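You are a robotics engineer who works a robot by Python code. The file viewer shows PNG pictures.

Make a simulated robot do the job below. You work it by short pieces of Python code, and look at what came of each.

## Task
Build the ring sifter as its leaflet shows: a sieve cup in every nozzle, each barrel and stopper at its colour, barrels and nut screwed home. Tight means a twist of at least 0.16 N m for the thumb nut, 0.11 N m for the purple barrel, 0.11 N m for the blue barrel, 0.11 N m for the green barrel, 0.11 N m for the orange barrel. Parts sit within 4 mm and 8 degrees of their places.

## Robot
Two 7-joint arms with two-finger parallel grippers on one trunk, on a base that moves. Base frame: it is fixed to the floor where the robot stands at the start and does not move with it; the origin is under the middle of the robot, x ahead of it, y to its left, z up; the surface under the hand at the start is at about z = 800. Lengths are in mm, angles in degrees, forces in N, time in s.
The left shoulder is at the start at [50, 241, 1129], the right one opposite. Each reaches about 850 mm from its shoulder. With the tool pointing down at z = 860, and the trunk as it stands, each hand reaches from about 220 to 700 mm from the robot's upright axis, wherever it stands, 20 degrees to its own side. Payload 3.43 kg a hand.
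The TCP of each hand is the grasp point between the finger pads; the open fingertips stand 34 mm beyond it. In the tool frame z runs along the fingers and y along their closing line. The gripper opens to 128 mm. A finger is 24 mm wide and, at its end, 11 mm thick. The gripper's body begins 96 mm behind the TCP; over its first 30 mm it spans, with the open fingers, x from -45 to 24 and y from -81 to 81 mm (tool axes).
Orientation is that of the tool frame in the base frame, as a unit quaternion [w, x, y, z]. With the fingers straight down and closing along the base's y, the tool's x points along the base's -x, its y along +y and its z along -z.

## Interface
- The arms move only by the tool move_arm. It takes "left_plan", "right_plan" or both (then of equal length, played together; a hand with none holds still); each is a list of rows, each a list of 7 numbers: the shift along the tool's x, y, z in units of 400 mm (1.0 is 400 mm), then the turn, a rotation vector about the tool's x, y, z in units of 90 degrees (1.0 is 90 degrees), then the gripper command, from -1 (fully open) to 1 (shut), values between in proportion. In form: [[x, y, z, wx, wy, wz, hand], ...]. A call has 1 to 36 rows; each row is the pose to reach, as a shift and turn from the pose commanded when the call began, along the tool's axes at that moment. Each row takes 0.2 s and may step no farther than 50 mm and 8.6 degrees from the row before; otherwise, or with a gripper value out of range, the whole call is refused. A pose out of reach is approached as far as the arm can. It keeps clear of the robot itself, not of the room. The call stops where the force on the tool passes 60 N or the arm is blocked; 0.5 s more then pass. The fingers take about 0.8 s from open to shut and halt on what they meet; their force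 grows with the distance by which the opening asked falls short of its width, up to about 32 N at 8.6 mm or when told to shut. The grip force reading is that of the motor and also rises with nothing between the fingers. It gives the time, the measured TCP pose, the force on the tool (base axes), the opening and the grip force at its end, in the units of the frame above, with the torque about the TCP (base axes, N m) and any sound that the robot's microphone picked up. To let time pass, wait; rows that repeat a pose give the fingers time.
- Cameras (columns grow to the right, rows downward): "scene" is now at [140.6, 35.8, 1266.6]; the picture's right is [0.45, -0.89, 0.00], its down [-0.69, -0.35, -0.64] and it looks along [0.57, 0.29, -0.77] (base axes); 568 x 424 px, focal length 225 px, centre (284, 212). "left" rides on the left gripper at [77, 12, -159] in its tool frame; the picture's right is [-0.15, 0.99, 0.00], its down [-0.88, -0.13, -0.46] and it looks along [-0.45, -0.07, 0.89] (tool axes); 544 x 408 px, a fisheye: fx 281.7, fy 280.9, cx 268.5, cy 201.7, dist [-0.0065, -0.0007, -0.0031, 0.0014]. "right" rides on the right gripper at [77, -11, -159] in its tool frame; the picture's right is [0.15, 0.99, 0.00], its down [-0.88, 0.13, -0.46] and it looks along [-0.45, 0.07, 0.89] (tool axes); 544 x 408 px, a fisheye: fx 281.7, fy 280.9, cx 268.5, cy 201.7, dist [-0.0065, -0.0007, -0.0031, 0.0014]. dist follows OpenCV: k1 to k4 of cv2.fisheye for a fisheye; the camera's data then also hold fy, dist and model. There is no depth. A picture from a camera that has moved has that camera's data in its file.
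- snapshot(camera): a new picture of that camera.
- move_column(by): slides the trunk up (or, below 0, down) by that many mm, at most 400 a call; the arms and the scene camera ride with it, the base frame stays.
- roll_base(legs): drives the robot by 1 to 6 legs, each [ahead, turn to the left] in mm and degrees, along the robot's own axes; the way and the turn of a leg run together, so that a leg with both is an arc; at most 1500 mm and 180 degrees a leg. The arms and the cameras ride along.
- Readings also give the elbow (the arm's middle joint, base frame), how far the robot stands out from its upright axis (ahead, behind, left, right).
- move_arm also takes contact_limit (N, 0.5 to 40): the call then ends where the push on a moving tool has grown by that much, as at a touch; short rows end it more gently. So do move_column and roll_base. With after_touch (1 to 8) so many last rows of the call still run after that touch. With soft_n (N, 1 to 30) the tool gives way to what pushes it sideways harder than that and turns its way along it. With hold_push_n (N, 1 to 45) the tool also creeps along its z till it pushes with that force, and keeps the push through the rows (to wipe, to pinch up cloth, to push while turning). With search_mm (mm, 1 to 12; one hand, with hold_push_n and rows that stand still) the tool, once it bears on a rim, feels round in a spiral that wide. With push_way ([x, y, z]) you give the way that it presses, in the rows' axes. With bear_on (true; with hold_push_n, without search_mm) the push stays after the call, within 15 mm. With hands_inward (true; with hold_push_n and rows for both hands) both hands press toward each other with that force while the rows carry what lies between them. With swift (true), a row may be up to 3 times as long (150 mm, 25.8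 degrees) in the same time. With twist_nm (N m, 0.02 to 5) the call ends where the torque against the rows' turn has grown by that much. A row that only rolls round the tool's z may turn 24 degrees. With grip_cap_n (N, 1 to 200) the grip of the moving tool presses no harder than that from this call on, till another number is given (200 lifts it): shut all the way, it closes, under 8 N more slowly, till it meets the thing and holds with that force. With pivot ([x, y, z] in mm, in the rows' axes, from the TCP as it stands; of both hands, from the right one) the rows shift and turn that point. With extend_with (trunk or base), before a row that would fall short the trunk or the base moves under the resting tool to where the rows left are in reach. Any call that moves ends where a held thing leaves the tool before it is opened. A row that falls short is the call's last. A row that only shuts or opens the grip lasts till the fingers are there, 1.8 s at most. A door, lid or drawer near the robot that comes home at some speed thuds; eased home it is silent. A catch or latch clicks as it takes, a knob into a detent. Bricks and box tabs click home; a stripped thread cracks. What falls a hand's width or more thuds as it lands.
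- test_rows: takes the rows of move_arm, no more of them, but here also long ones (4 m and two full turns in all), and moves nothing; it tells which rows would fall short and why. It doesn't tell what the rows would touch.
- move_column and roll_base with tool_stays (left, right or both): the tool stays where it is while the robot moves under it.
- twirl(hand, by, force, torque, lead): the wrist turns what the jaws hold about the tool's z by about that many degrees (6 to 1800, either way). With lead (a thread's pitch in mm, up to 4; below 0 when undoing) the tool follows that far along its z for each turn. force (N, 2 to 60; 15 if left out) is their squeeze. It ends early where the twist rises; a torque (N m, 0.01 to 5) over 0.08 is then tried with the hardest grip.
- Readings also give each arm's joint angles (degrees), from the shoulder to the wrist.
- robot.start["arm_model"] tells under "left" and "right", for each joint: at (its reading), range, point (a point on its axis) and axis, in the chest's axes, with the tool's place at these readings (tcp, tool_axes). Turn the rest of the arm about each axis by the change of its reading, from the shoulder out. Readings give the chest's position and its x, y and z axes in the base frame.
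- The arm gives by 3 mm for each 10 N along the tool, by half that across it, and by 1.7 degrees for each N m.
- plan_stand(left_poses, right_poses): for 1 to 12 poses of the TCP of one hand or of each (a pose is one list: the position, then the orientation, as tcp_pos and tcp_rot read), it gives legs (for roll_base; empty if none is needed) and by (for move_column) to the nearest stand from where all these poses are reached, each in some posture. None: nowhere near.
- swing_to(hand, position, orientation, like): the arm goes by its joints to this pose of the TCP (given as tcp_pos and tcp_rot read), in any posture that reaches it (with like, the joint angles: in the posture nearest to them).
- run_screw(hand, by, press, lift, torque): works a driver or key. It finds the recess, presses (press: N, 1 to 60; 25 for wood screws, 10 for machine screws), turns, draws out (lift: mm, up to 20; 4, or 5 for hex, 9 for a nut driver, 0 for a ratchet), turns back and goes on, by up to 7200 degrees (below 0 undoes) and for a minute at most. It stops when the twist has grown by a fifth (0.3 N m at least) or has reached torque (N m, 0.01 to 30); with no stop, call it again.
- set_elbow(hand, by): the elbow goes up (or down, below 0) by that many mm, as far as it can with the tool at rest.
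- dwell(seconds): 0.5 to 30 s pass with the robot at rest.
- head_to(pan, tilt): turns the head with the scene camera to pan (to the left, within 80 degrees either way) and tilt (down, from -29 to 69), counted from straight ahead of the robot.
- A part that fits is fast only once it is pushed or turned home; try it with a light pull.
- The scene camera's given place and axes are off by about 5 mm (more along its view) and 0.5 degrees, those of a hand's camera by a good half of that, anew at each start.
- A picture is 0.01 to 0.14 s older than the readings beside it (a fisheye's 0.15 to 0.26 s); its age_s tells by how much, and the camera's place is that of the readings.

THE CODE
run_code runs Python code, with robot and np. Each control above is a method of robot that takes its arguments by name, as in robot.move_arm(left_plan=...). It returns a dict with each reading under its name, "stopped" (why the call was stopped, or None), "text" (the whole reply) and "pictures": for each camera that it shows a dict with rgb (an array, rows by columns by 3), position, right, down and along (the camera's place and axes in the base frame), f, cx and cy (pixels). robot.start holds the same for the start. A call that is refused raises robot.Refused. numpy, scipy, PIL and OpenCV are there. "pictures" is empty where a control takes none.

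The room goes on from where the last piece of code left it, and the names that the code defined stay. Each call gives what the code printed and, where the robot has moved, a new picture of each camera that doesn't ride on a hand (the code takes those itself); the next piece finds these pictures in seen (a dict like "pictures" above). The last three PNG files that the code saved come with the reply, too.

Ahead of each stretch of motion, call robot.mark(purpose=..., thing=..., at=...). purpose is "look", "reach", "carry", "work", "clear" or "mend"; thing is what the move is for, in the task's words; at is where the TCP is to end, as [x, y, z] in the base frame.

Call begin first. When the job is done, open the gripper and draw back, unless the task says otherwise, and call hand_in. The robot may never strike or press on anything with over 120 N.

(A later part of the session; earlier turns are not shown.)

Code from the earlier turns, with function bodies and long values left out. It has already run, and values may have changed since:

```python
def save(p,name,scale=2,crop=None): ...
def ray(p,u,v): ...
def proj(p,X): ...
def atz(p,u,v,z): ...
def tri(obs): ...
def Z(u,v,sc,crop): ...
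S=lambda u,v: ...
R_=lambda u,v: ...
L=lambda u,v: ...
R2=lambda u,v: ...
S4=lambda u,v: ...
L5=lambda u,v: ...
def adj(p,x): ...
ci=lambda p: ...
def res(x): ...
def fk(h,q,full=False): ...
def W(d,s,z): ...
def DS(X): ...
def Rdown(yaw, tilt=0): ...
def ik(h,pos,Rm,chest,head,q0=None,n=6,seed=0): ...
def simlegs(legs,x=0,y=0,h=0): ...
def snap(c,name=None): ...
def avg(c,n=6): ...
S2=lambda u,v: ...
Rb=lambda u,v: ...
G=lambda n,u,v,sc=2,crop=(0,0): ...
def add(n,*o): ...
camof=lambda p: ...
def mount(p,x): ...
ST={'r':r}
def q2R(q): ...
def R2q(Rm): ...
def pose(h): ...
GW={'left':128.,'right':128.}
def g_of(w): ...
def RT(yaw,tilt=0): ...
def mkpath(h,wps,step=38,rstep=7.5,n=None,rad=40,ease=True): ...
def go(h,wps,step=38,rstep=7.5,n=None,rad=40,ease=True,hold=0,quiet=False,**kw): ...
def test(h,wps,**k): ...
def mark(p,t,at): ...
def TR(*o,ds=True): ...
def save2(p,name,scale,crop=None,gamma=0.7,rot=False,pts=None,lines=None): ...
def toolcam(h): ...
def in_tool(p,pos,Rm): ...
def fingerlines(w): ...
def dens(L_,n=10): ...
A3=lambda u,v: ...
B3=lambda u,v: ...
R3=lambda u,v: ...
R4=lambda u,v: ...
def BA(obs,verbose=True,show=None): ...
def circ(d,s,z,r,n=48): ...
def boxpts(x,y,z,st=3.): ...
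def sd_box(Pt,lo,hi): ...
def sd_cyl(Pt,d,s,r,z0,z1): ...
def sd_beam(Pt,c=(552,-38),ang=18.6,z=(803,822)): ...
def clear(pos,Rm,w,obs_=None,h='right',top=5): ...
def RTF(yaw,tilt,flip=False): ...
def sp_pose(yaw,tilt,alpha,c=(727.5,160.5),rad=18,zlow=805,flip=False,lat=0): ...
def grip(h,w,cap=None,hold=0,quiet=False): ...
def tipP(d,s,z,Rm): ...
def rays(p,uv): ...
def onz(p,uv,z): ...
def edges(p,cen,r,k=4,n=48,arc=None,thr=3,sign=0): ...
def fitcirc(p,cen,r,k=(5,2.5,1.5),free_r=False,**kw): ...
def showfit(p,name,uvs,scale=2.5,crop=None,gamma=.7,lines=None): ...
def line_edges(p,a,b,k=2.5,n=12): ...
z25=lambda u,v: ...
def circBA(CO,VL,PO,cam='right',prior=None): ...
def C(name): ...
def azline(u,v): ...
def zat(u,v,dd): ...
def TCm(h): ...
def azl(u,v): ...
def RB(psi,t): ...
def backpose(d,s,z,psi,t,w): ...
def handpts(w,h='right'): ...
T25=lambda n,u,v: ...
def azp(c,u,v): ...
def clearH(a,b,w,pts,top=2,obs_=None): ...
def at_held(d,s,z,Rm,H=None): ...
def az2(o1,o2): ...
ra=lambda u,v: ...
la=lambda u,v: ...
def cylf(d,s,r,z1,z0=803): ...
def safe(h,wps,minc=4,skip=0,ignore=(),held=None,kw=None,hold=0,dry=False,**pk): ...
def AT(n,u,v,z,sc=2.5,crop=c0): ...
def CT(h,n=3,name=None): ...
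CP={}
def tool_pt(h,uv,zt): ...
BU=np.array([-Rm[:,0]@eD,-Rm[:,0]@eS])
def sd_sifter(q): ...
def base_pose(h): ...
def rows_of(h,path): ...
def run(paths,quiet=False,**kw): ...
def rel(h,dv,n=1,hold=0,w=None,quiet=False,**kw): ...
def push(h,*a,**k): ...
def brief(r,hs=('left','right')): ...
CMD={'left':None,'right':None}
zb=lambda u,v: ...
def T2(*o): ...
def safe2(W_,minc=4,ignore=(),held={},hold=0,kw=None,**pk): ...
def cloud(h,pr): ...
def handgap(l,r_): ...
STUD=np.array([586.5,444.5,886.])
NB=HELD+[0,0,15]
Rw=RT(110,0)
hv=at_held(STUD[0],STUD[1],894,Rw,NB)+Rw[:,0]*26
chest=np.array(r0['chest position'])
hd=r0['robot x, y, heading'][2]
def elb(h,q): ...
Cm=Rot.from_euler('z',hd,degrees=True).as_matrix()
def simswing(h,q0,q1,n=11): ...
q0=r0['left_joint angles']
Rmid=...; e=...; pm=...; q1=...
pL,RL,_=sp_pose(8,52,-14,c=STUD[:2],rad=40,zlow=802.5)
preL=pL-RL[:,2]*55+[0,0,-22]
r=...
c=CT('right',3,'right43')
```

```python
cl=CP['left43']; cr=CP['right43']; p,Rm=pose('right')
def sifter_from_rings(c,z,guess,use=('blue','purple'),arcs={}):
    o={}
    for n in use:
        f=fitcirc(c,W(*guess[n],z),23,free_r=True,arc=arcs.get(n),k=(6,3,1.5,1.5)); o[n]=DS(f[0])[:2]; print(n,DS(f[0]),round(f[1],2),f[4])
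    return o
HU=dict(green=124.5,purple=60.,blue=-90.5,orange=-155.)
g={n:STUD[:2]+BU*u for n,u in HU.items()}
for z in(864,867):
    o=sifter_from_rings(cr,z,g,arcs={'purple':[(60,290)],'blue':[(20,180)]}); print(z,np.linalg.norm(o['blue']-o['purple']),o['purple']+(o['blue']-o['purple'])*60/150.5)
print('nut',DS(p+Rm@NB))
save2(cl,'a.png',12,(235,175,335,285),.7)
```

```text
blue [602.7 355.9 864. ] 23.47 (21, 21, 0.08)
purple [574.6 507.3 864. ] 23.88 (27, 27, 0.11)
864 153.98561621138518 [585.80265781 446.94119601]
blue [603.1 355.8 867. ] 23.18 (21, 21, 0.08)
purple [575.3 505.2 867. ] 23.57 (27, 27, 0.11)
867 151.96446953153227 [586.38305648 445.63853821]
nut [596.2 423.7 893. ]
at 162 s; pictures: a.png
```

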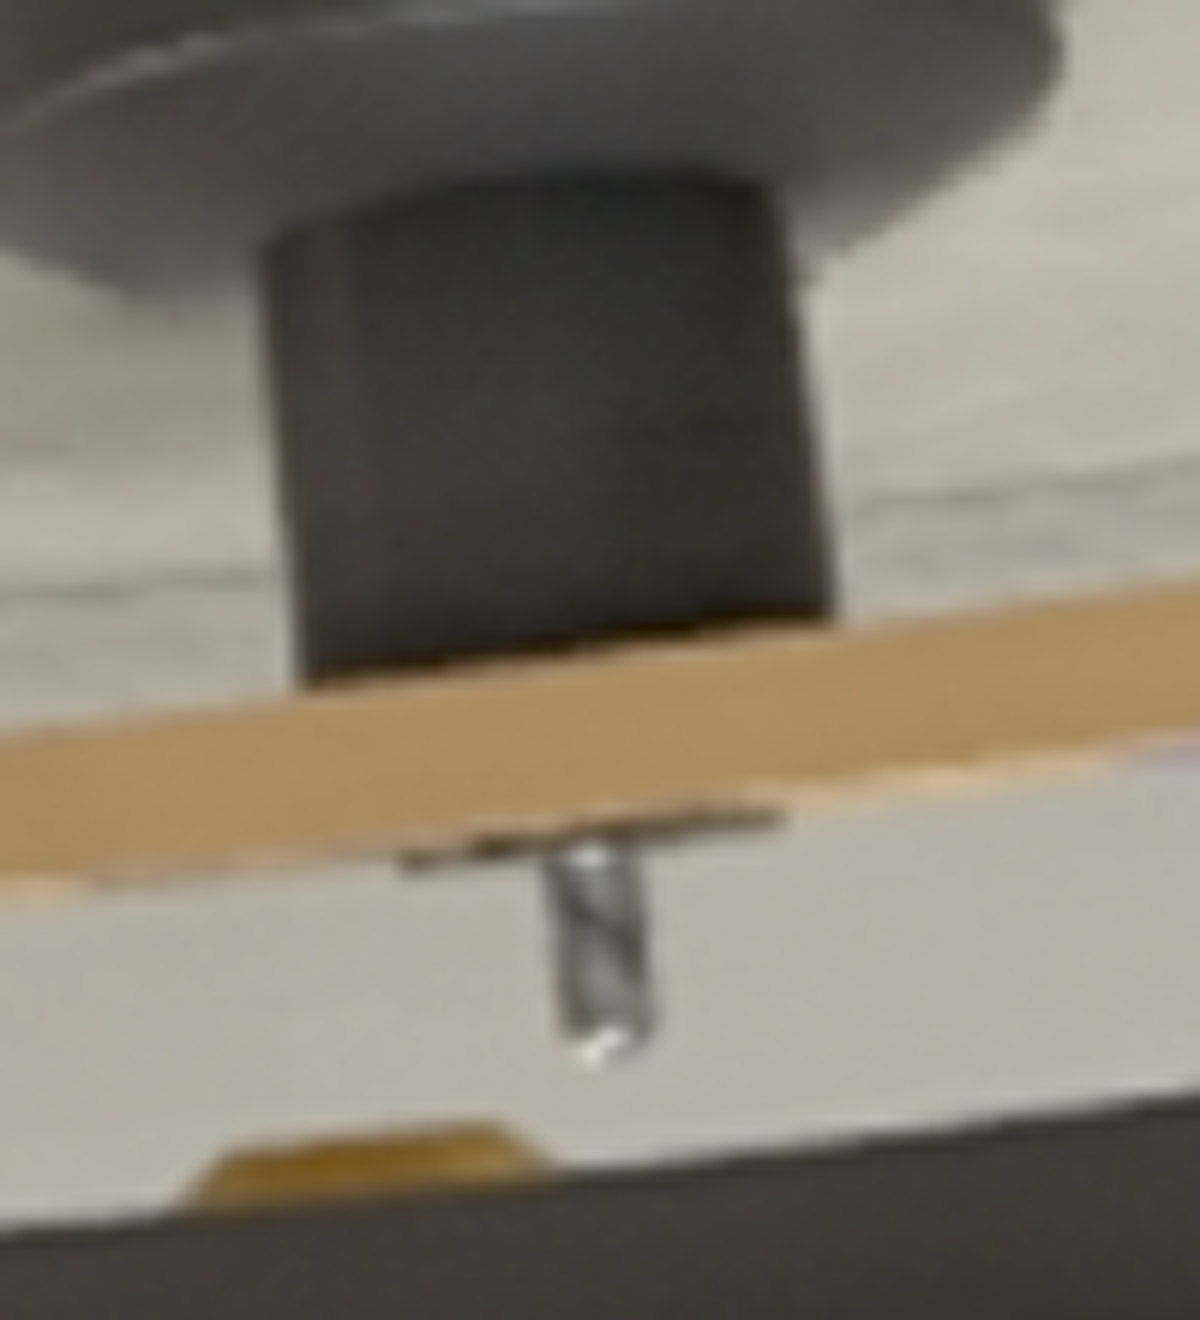

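```python
o=sifter_from_rings(cr,869.5,g,arcs={'purple':[(60,290)],'blue':[(20,180)]}); st=o['purple']+(o['blue']-o['purple'])*60/150.5; print(st,np.linalg.norm(o['blue']-o['purple']))
nb=DS(p+Rm@NB); zl=lambda u,v:Z(u,v,12,(235,175))
oL=DS(cl['position']); aS=azp(cl,*zl(607,1030)); aN=azp(cl,*zl(368,1140))
nS=np.array([-np.sin(aS),np.cos(aS)]); nN=np.array([-np.sin(aN),np.cos(aN)])
print('left-cam residuals: stud',nS@(st-oL[:2]),'nut',nN@(nb[:2]-oL[:2]))
dl=st-nb[:2]; dl=dl+nS*(-(nS@(st-oL[:2]))+nN@(nb[:2]-oL[:2]))*0.7; print(dl)
r=rel('right',W(dl[0],dl[1],-1),n=3,hold=2)
cl=CT('left',3,'left44'); save2(cl,'a.png',12,(235,225,335,285),.7)
cr=CT('right',3,'right44'); save2(cr,'b.png',6,(170,90,370,260),.7)
p,Rm=pose('right'); o=sifter_from_rings(cr,869.5,g,arcs={'purple':[(60,290)],'blue':[(50,150)]}); print(o['purple']+(o['blue']-o['purple'])*60/150.5,DS(p+Rm@NB))
```

```text
blue [603.4 355.8 869.5] 22.88 (21, 21, 0.08)
purple [575.9 503.5 869.5] 23.29 (27, 27, 0.11)
[586.86345515 444.61627907] 150.23827741291498
left-cam residuals: stud 1.0197571690745666 nut -2.2759216802823827
[-9.08639386 18.62290622]
right DS [586.1 441.9 937.9] yaw 110.1 tilt 0.1 F [ 1.1  0.3 -1.4] [-0.55, 0.05, -0.96] T [-0.03, 0.0, -0.02] w 29.3 ff 19.7 q [84.3, -2.5, -84.9, 67.8, 82.6, -92.9, -30.0]
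  t 163.1 stopped:  []
blue [603.5 356.2 869.5] 22.84 (13, 13, 0.06)
purple [576.1 503.  869.5] 23.2 (27, 27, 0.12)
[587.02358804 444.47508306] [586.5 440.8 891.9]
at 163 s; pictures: scene, a.png, b.png
```

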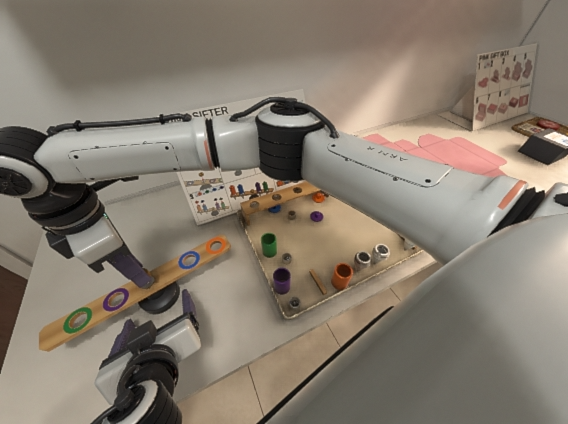

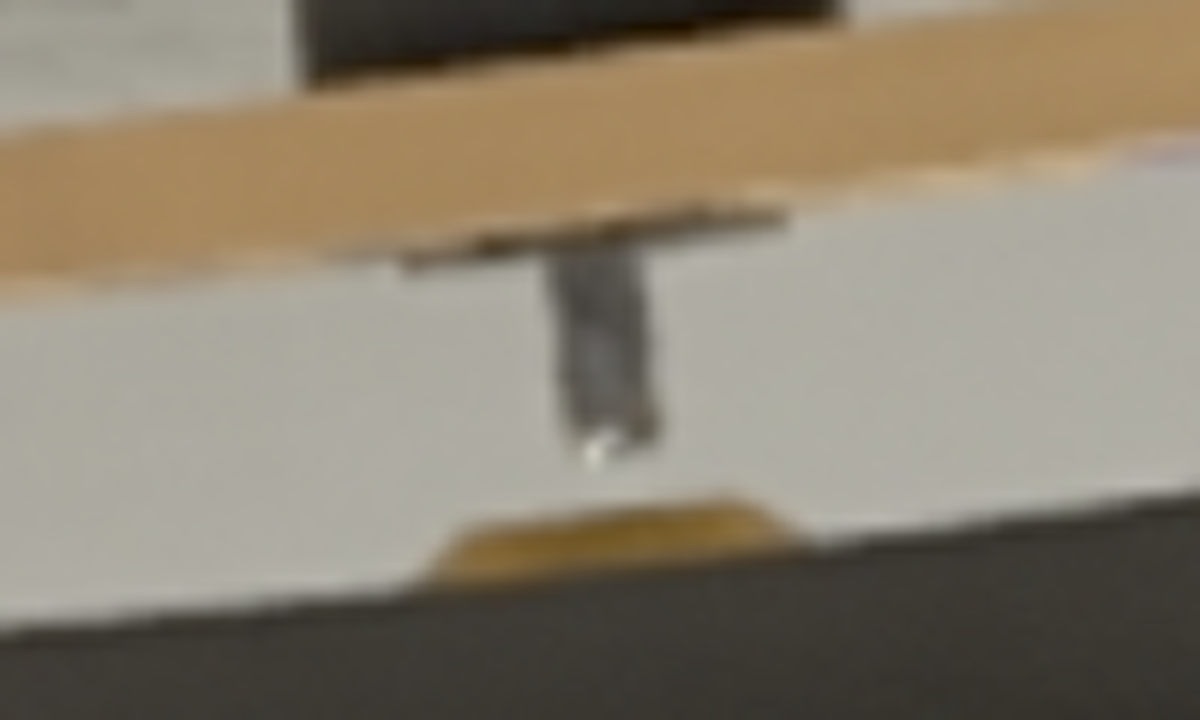

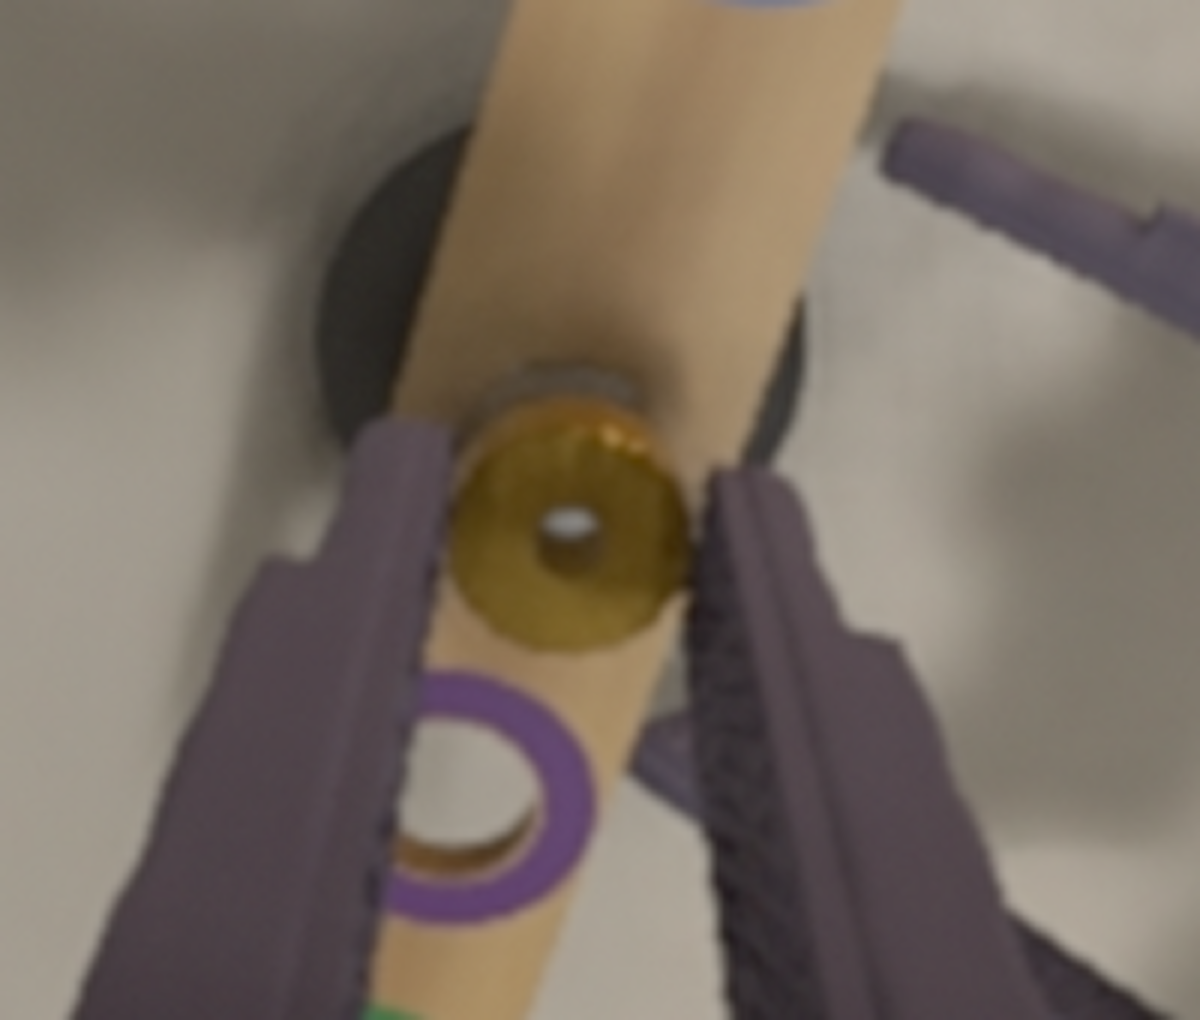

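```python
import inspect
brief(ST['r'])
cl=CT('left',4,'l_a'); cr=CT('right',4,'r_a')
save2(cl,'a.png',2.2); save2(cr,'b.png',2.2)
sc=avg('scene',4); save2(sc,'c.png',2.2)
```

```text
left DS [518.8 438.1 843.8] yaw 8.1 tilt 52.0 F [-0.5  0.8 -1.4] [0.06, -0.33, -0.01] T [0.02, 0.03, -0.02] w 102.7 ff 0.0 q [42.9, 30.3, -91.5, 126.0, -9.8, -94.3, 89.0]
right DS [586.1 441.9 937.9] yaw 110.1 tilt 0.1 F [ 1.1  0.3 -1.4] [-0.55, 0.05, -0.96] T [-0.03, 0.0, -0.02] w 29.3 ff 19.7 q [84.3, -2.5, -84.9, 67.8, 82.6, -92.9, -30.0]
  t 163.1 stopped:  []
at 163 s; pictures: a.png, b.png, c.png
```

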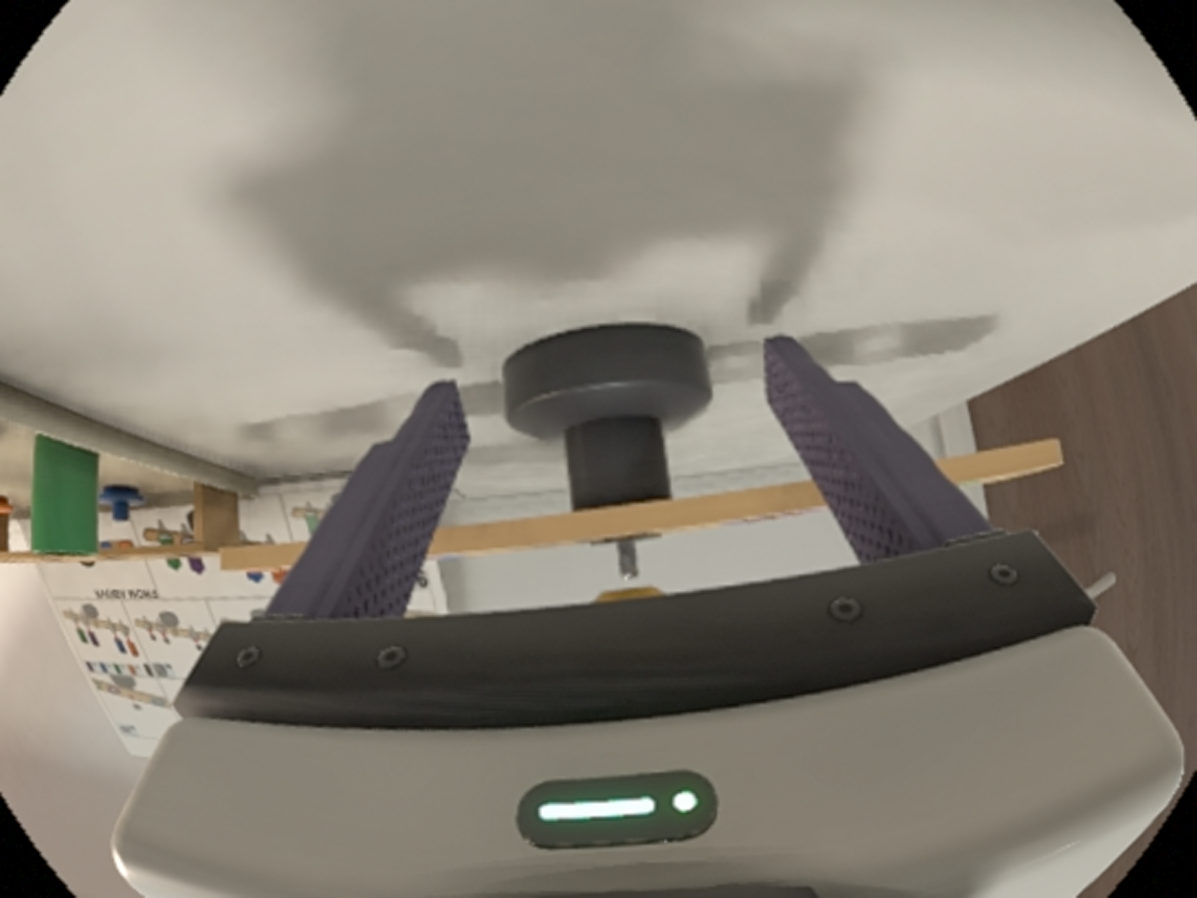

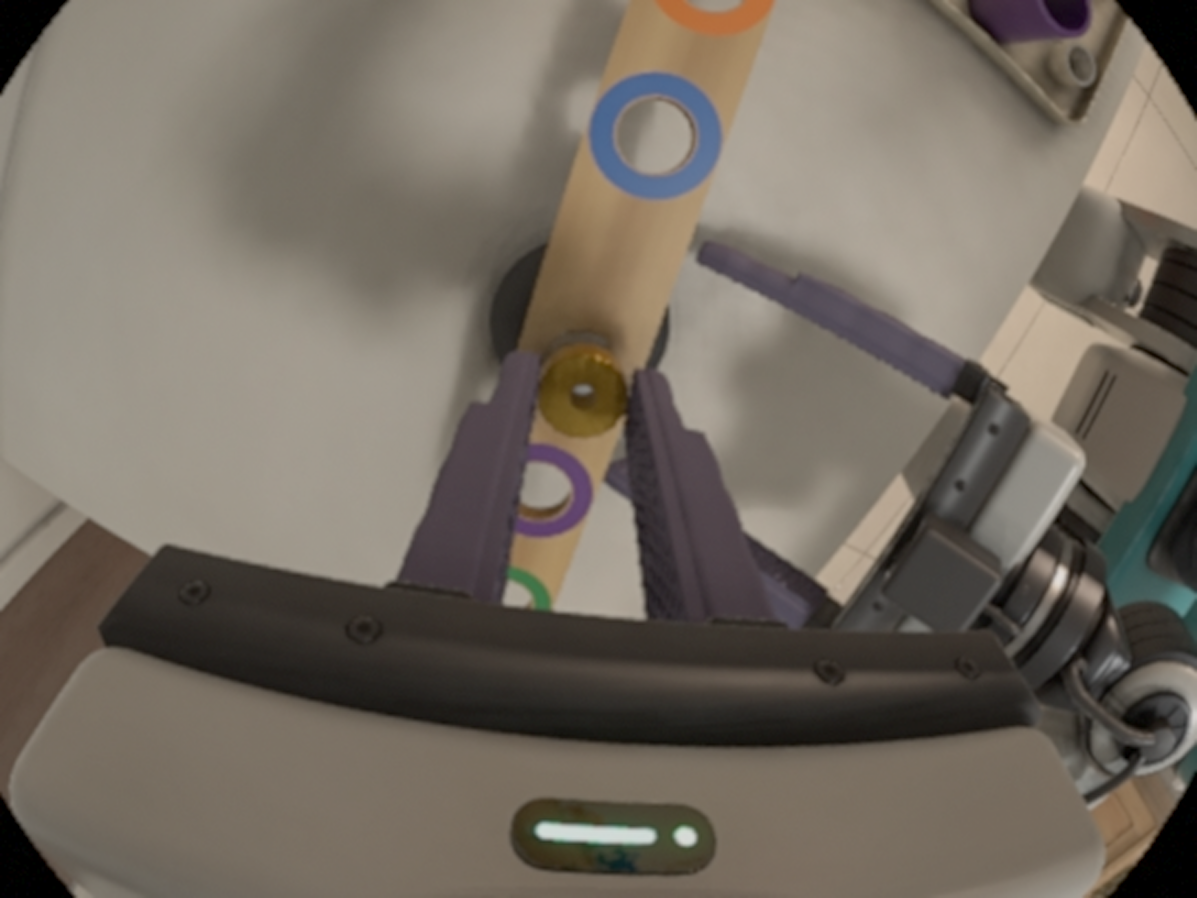

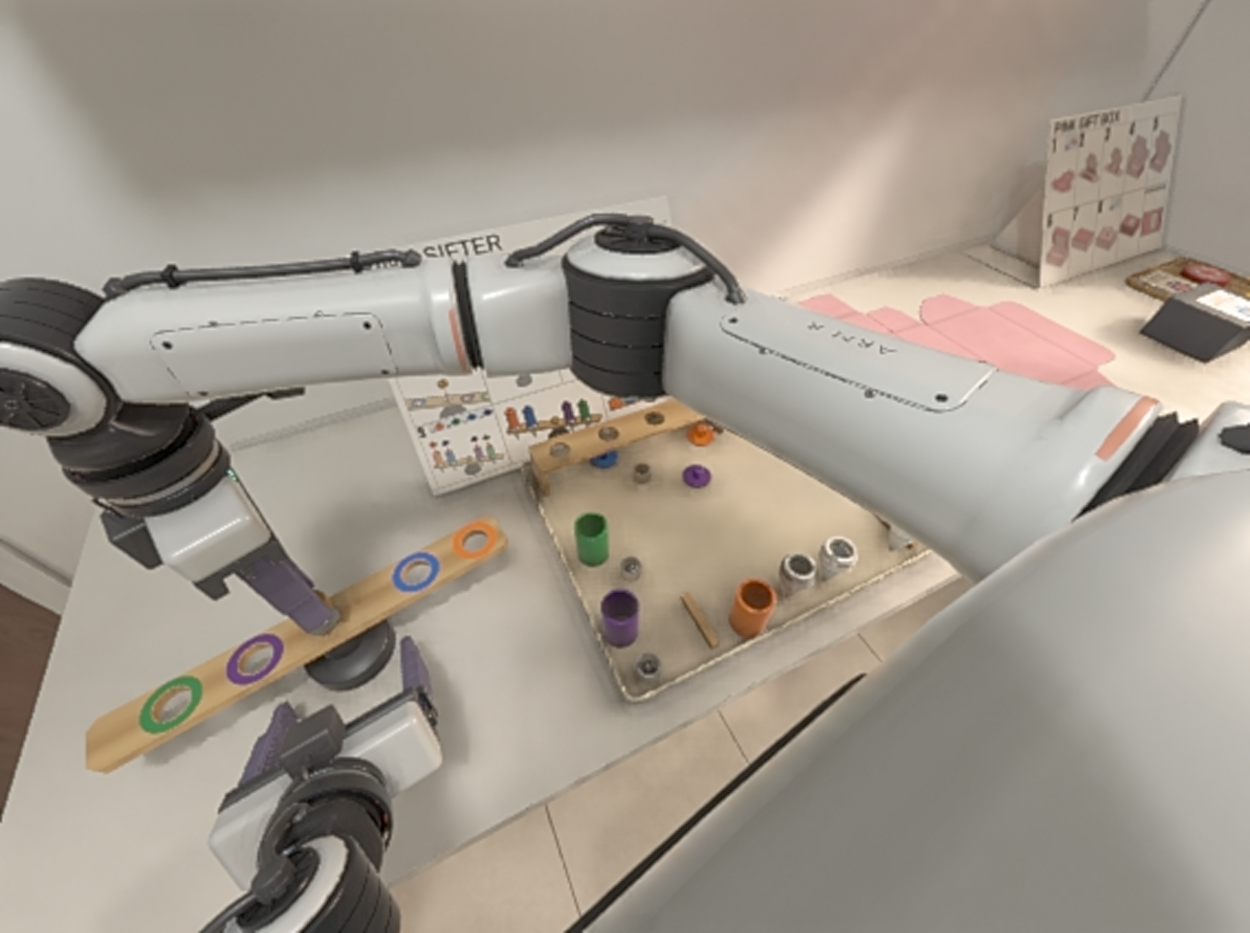

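```python
mark('carry','thumb nut',W(586.8,443.2,931))
p0,R0=base_pose('right')
a=p0+W(0.7,1.4,-1.5)
pth=[(a,R0,GW['right'])]+[(a+W(0,0,-1.5*i),R0,GW['right']) for i in range(1,7)]
r=run({'right':pth},contact_limit=3)
cl=CT('left',4,'l_b'); cr=CT('right',4,'r_b')
save2(cl,'a.png',8,crop=(235,215,335,290)); save2(cr,'b.png',7,crop=(205,120,325,220))
```

```text
right DS [586.  442.4 931.1] yaw 110.0 tilt 0.3 F [ 1.3  2.8 -1.6]  T [0.12, -0.01, -0.02] w 29.3 ff 19.0 q [83.5, -2.1, -85.1, 68.2, 81.9, -92.0, -30.0]
  t 164.9 stopped: stopped in row 6 (right hand): the force on the tool changed by as much as was asked; the commanded pose now l []
at 165 s; pictures: scene, a.png, b.png
```

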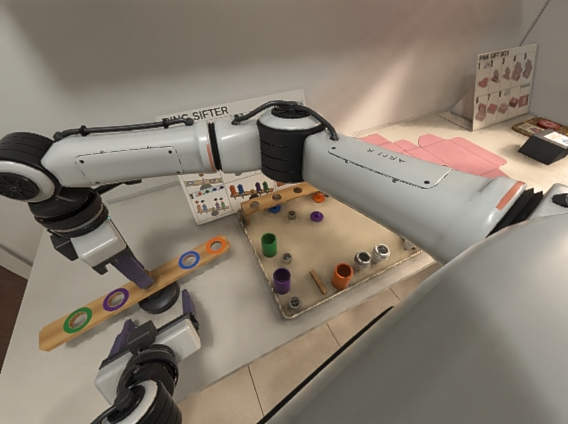

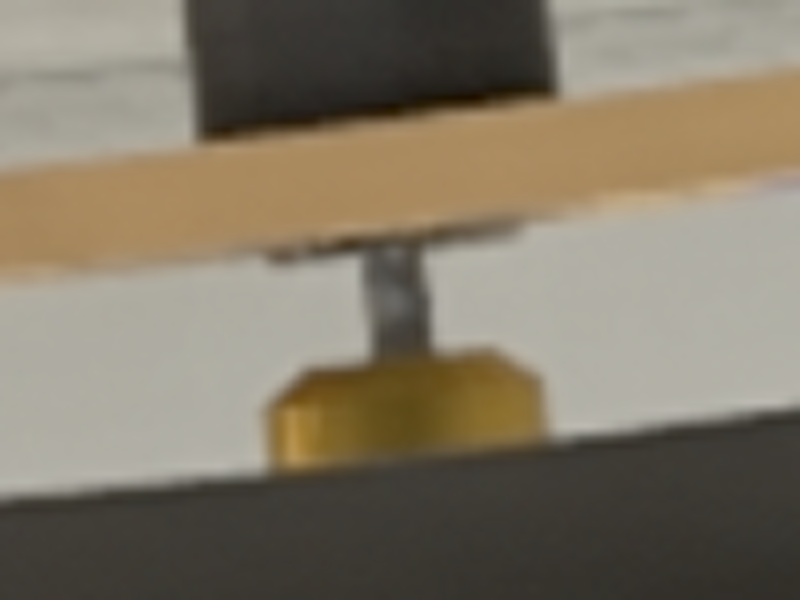

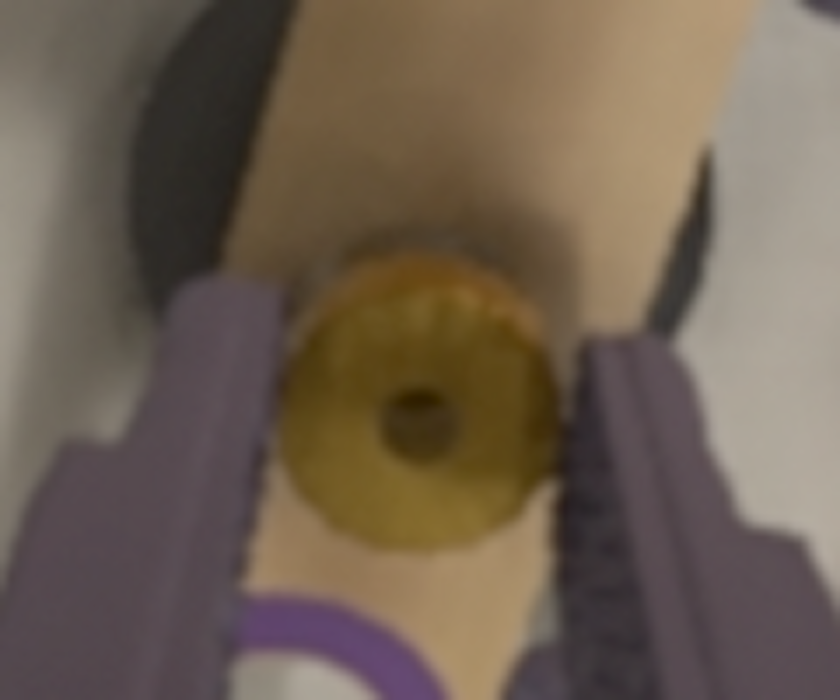

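```python
mark('work','thumb nut',W(586.5,443,929))
p0,R0=pose('right')
dv=R0.T@W(0.3,0.7,0)/400
row=[float(dv[0]),float(dv[1]),float(dv[2]),0,0,0,g_of(GW['right'])]
r=robot.move_arm(right_plan=[row]*4,hold_push_n=4); ST['r']=r; CMD['right']=None; brief(r,('right',))
print(r['text'])
cl=CT('left',4,'l_b'); cr=CT('right',4,'r_b')
save2(cl,'a.png',8,crop=(235,215,335,290)); save2(cr,'b.png',7,crop=(205,120,325,220))
```

```text
right DS [586.3 440.3 926.1] yaw 110.0 tilt 0.1 F [2.5 3.3 0.5] [0.37, 2.32, -0.24] T [0.04, 0.05, 0.0] w 29.2 ff 19.1 q [83.1, -2.6, -85.4, 67.2, 81.6, -91.8, -30.4]
  t 166.2 stopped:  []
time_s: 166.2
left_tcp_pos: [404.1, 545.9, 843.7]
left_tcp_rot: [0.431, -0.167, 0.883, 0.082]
left_contact_force: [-0.2, -0.1, 0.4]
left_mean force: [0.33, 0.26, -0.11]
left_wrist_torque: [0.01, -0.01, 0.01]
left_gripper_width: 102.7
left_finger_force: 0.1
left_joint angles: [42.9, 30.3, -91.5, 126.0, -9.8, -94.3, 89.0]
left_elbow: [120.5, 755.8, 987.1]
right_tcp_pos: [469.3, 563.4, 926.1]
right_tcp_rot: [0.0, 0.88, -0.475, 0.001]
right_contact_force: [1.7, 3.8, 0.5]
right_mean force: [0.37, 2.32, -0.24]
right_wrist_torque: [0.04, 0.05, 0.0]
right_gripper_width: 29.2
right_finger_force: 19.1
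right_joint angles: [83.1, -2.6, -85.4, 67.2, 81.6, -91.8, -30.4]
right_elbow: [463.5, 265.7, 1155.4]
right joints allow a turn about the tool's z of: [200.0, -140.0]
trunk travel left (down, up): [-362.0, 39.0]
robot x, y, heading: [52.7, 311.9, 23.6]
stands out: [549.0, 280.0, 436.0, 294.0]
chest position: [54.6, 313.8, 1190.4]
chest axes: [[0.9173, 0.3981, -0.0003], [-0.3981, 0.9173, -0.0003], [0.0001, 0.0003, 1.0]]
head pan, tilt: [-35.1, 48.1]
at 166 s; pictures: scene, a.png, b.png
```

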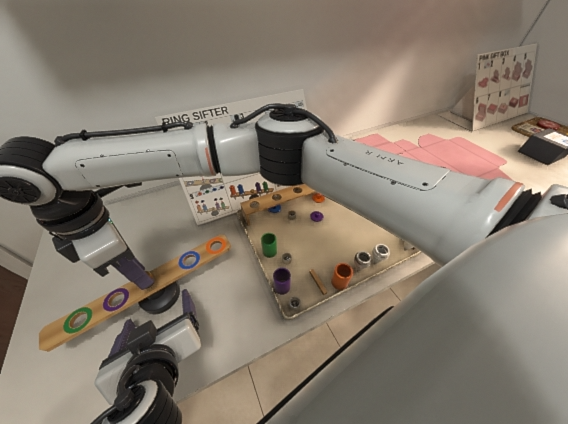

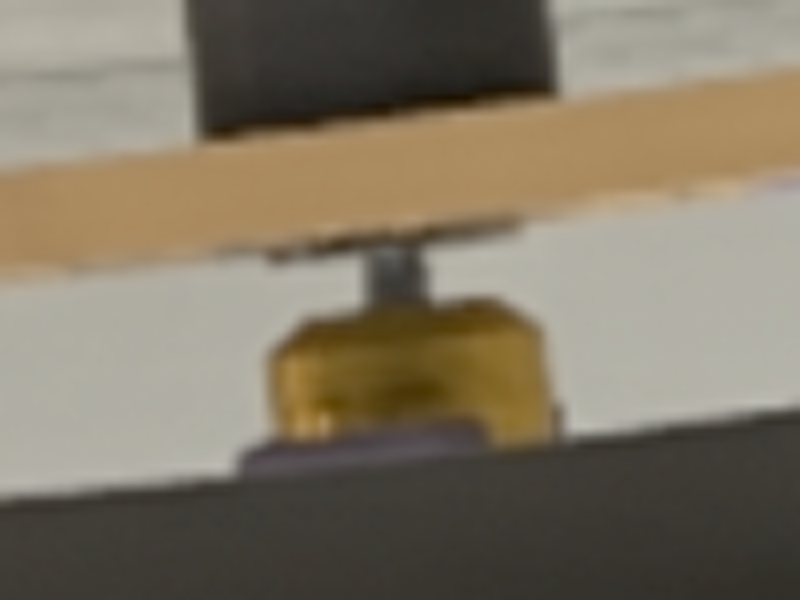

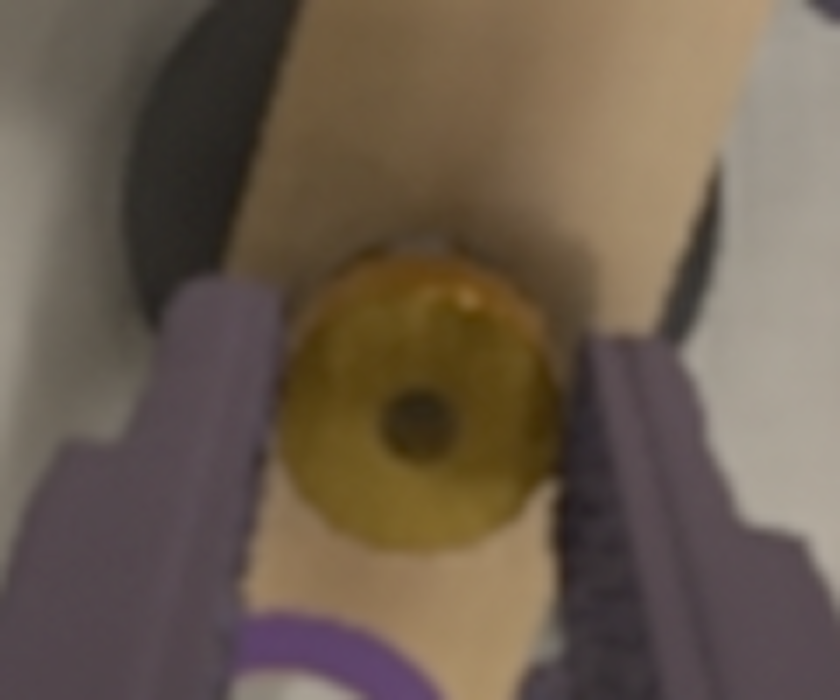

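```python
p0,R0=pose('right')
dv=R0.T@W(0.5,1.2,0)/400
row=[float(dv[0]),float(dv[1]),float(dv[2]),0,0,0,g_of(GW['right'])]
r=robot.move_arm(right_plan=[row]*4,hold_push_n=4); ST['r']=r; CMD['right']=None; brief(r,('right',))
cl=CT('left',4,'l_b'); cr=CT('right',4,'r_b')
save2(cl,'a.png',8,crop=(235,215,335,290)); save2(cr,'b.png',7,crop=(205,120,325,220))
```

```text
right DS [586.3 440.4 926.1] yaw 110.0 tilt 0.2 F [-0.8  0.2  4.4] [-0.01, 0.57, 3.76] T [-0.03, 0.0, 0.0] w 29.2 ff 19.2 q [83.0, -2.9, -85.4, 66.8, 81.6, -91.9, -30.6]
  t 167.2 stopped:  []
at 167 s; pictures: scene, a.png, b.png
```

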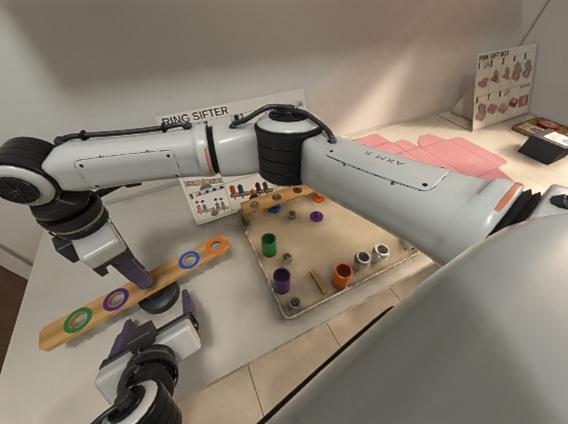

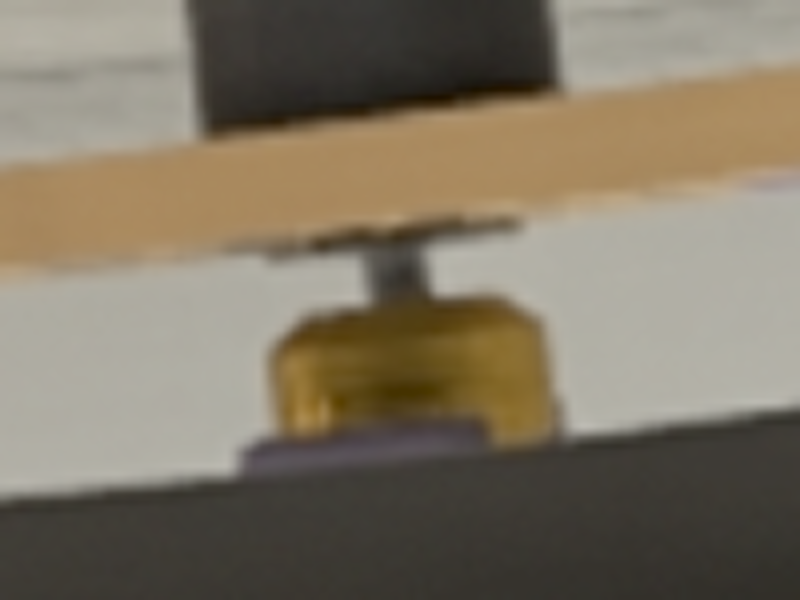

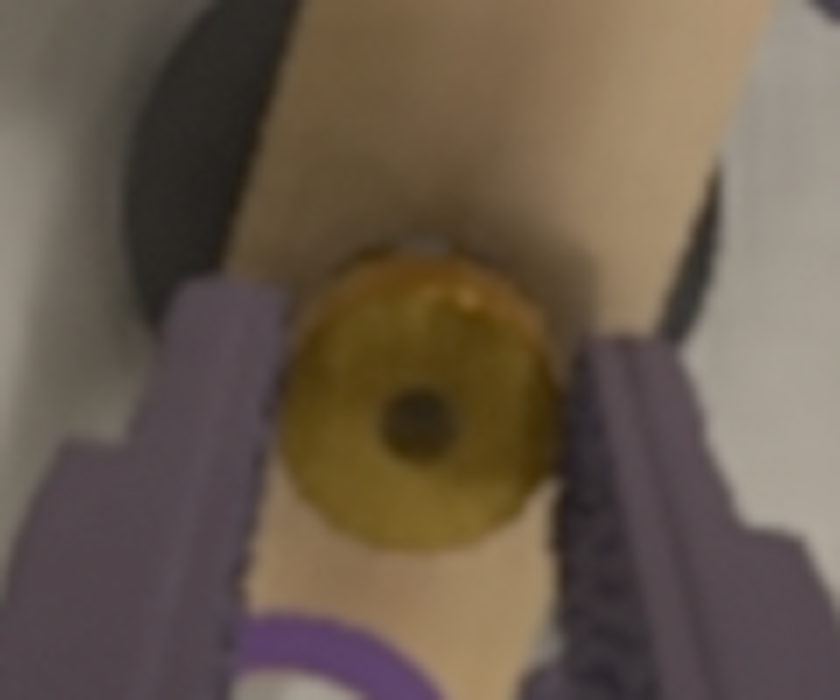

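```python
print(DS(pL), DS(pose('left')[0]))
cl=CT('left',4,'l_b')
save2(cl,'a.png',5,crop=(190,120,370,290),lines=[circ(*STUD,800,41),circ(*STUD,822,41)])
safe('left',[(pL,RL,100)],ignore=('floor',),dry=True,step=14)
print(clear(pL,RL,82,None,'left'))
```

```text
[562.2 441.1 832.9] [518.6 438.  843.8]
clear (6.7, 'fL', 'beam', 4) rows 5 
[(1.0, 'fL', 'stud'), (1.0, 'fR', 'stud'), (2.5, 'fL', 'floor'), (2.5, 'fR', 'floor'), (6.9, 'fL', 'beam')]
at 167 s; pictures: scene, a.png
```

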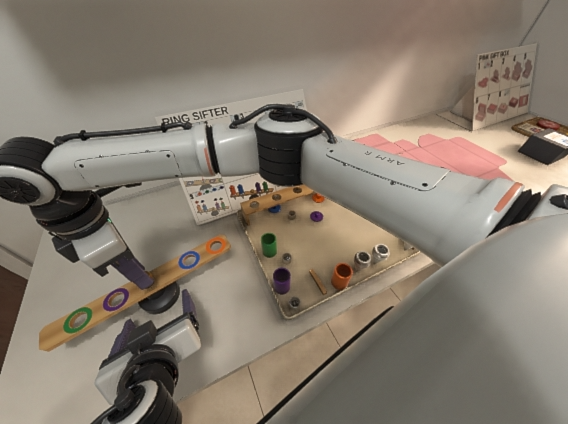

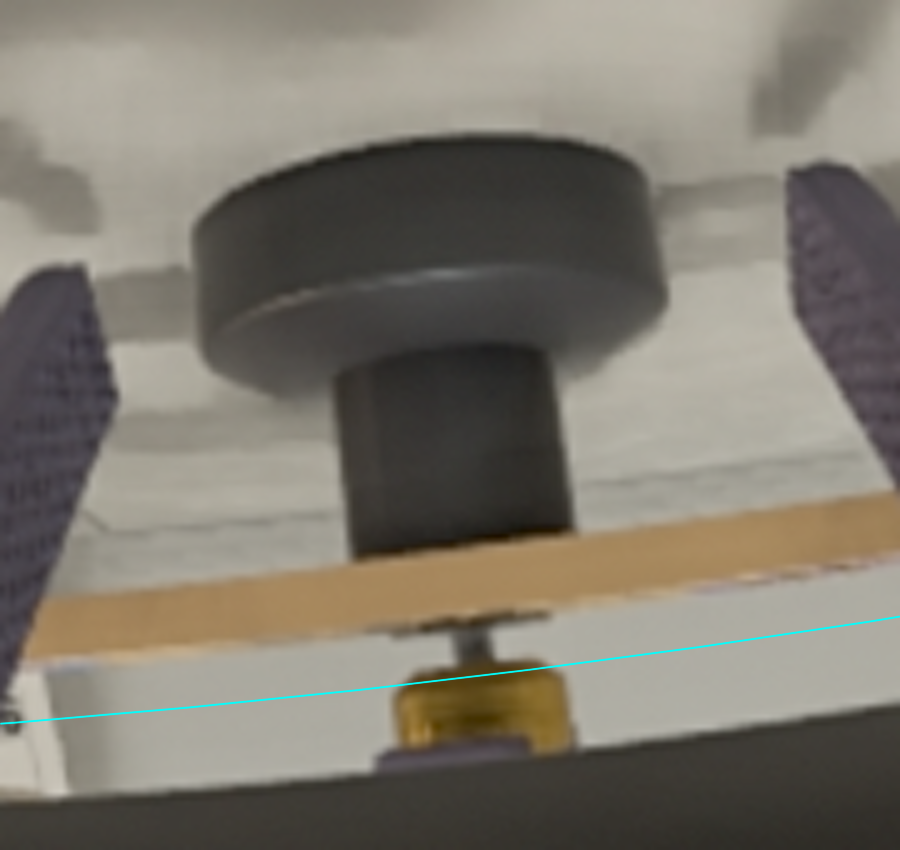

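```python
print(STUD)
save2(cl,'a.png',5,crop=(190,120,370,290),lines=[circ(STUD[0],STUD[1],800,41),circ(STUD[0],STUD[1],822,41)])
print(RL.T@(W(STUD[0],STUD[1],812)-pL))
```

```text
[586.5 444.5 886. ]
[ 1.37464023  0.         32.16928249]
at 167 s; pictures: a.png
```

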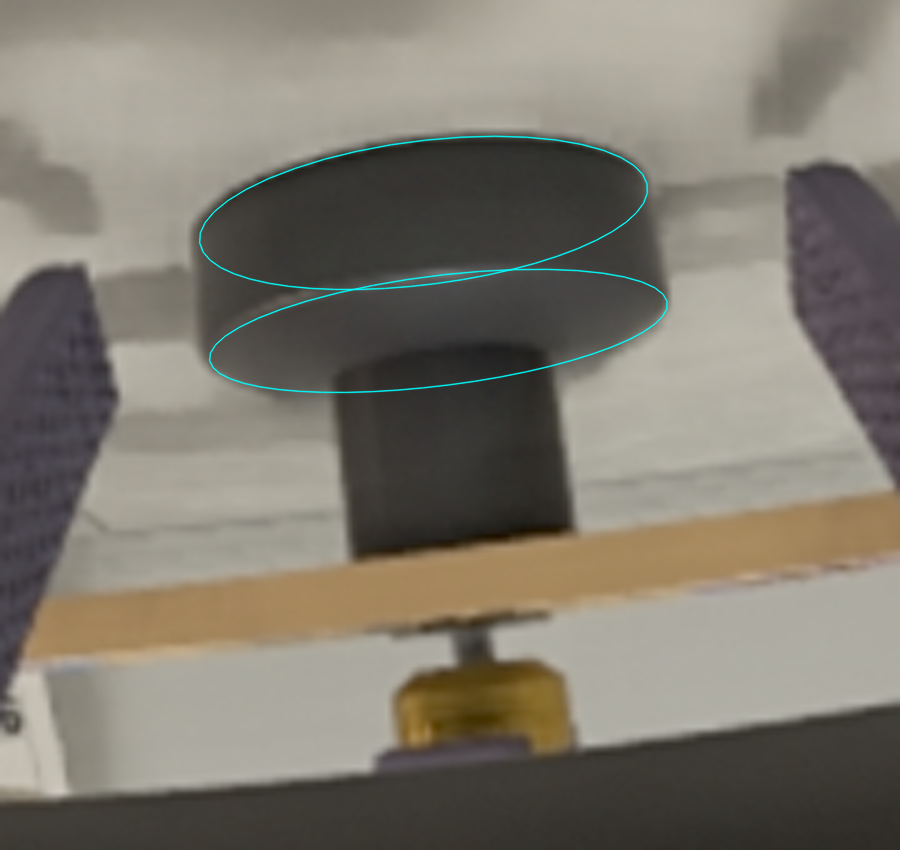

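```python
pL2=pL+W(1.5,-0.5,0.3)
mark('reach','base',pL2)
r=safe('left',[(pL2,RL,102)],ignore=('floor',),step=14,hold=2)
cl=CT('left',4,'l_c')
save2(cl,'a.png',4,crop=(150,100,410,290),lines=[circ(STUD[0],443.8,800,42),circ(STUD[0],443.8,822,42)])
p,Rm=pose('left'); print(Rm.T@(W(586.5,443.8,812)-p))
```

```text
clear (5.6, 'fL', 'beam', 4) rows 5 
left DS [563.7 438.3 834.6] yaw 8.1 tilt 52.0 F [0.2 0.3 0.7] [-0.09, -0.15, -0.12] T [-0.01, -0.02, 0.02] w 102.7 ff 0.0 q [44.7, 28.9, -88.1, 117.8, -6.4, -87.2, 87.2]
  t 168.6 stopped:  []
[ 3.48355305  2.23542918 32.28201553]
at 169 s; pictures: scene, a.png
```

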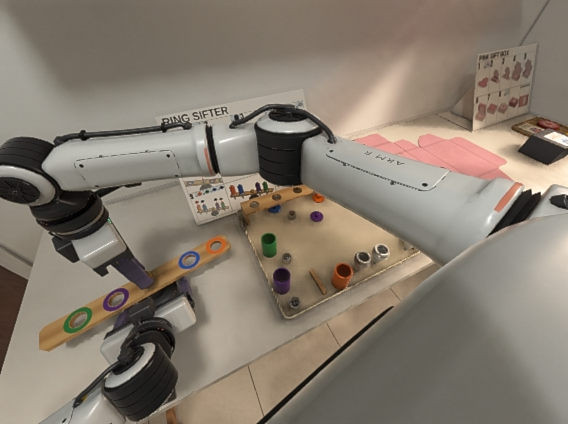

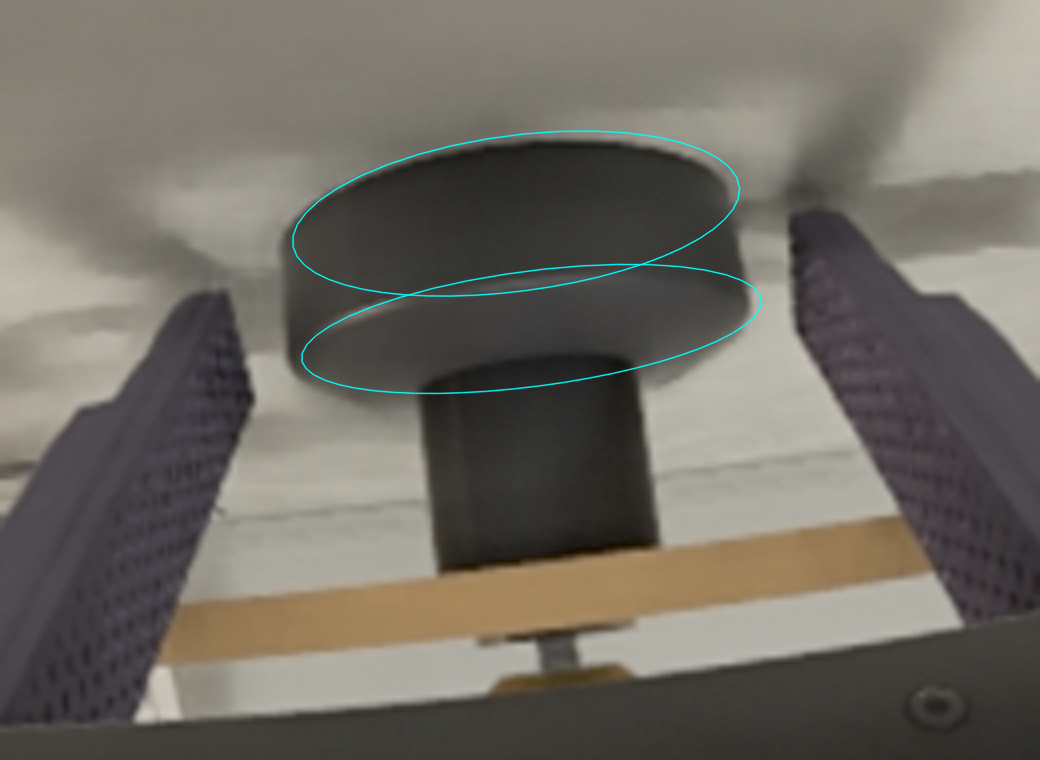

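```python
mark('work','base',pose('left')[0])
r=grip('left',0,cap=30,hold=1); brief(r,('right',))
cl=CT('left',4,'l_d')
save2(cl,'a.png',4,crop=(150,100,410,290))
save2(cl,'b.png',12,crop=(255,235,325,285))
```

```text
left DS [563.5 438.7 834.9] yaw 8.2 tilt 52.2 F [-0.3 -0.   0.4] [0.19, 0.32, -0.26] T [-0.01, 0.03, -0.01] w 81.9 ff 31.9 q [44.6, 28.9, -88.1, 117.9, -6.4, -87.3, 87.2]
  t 169.9 stopped:  []
right DS [586.3 440.4 926.1] yaw 110.0 tilt 0.2 F [ 0.1 -0.   3.7] [-0.18, -0.13, 4.31] T [0.02, 0.0, 0.01] w 29.2 ff 18.6 q [83.1, -2.9, -85.4, 66.8, 81.6, -91.9, -30.6]
  t 169.9 stopped:  []
at 170 s; pictures: scene, a.png, b.png
```

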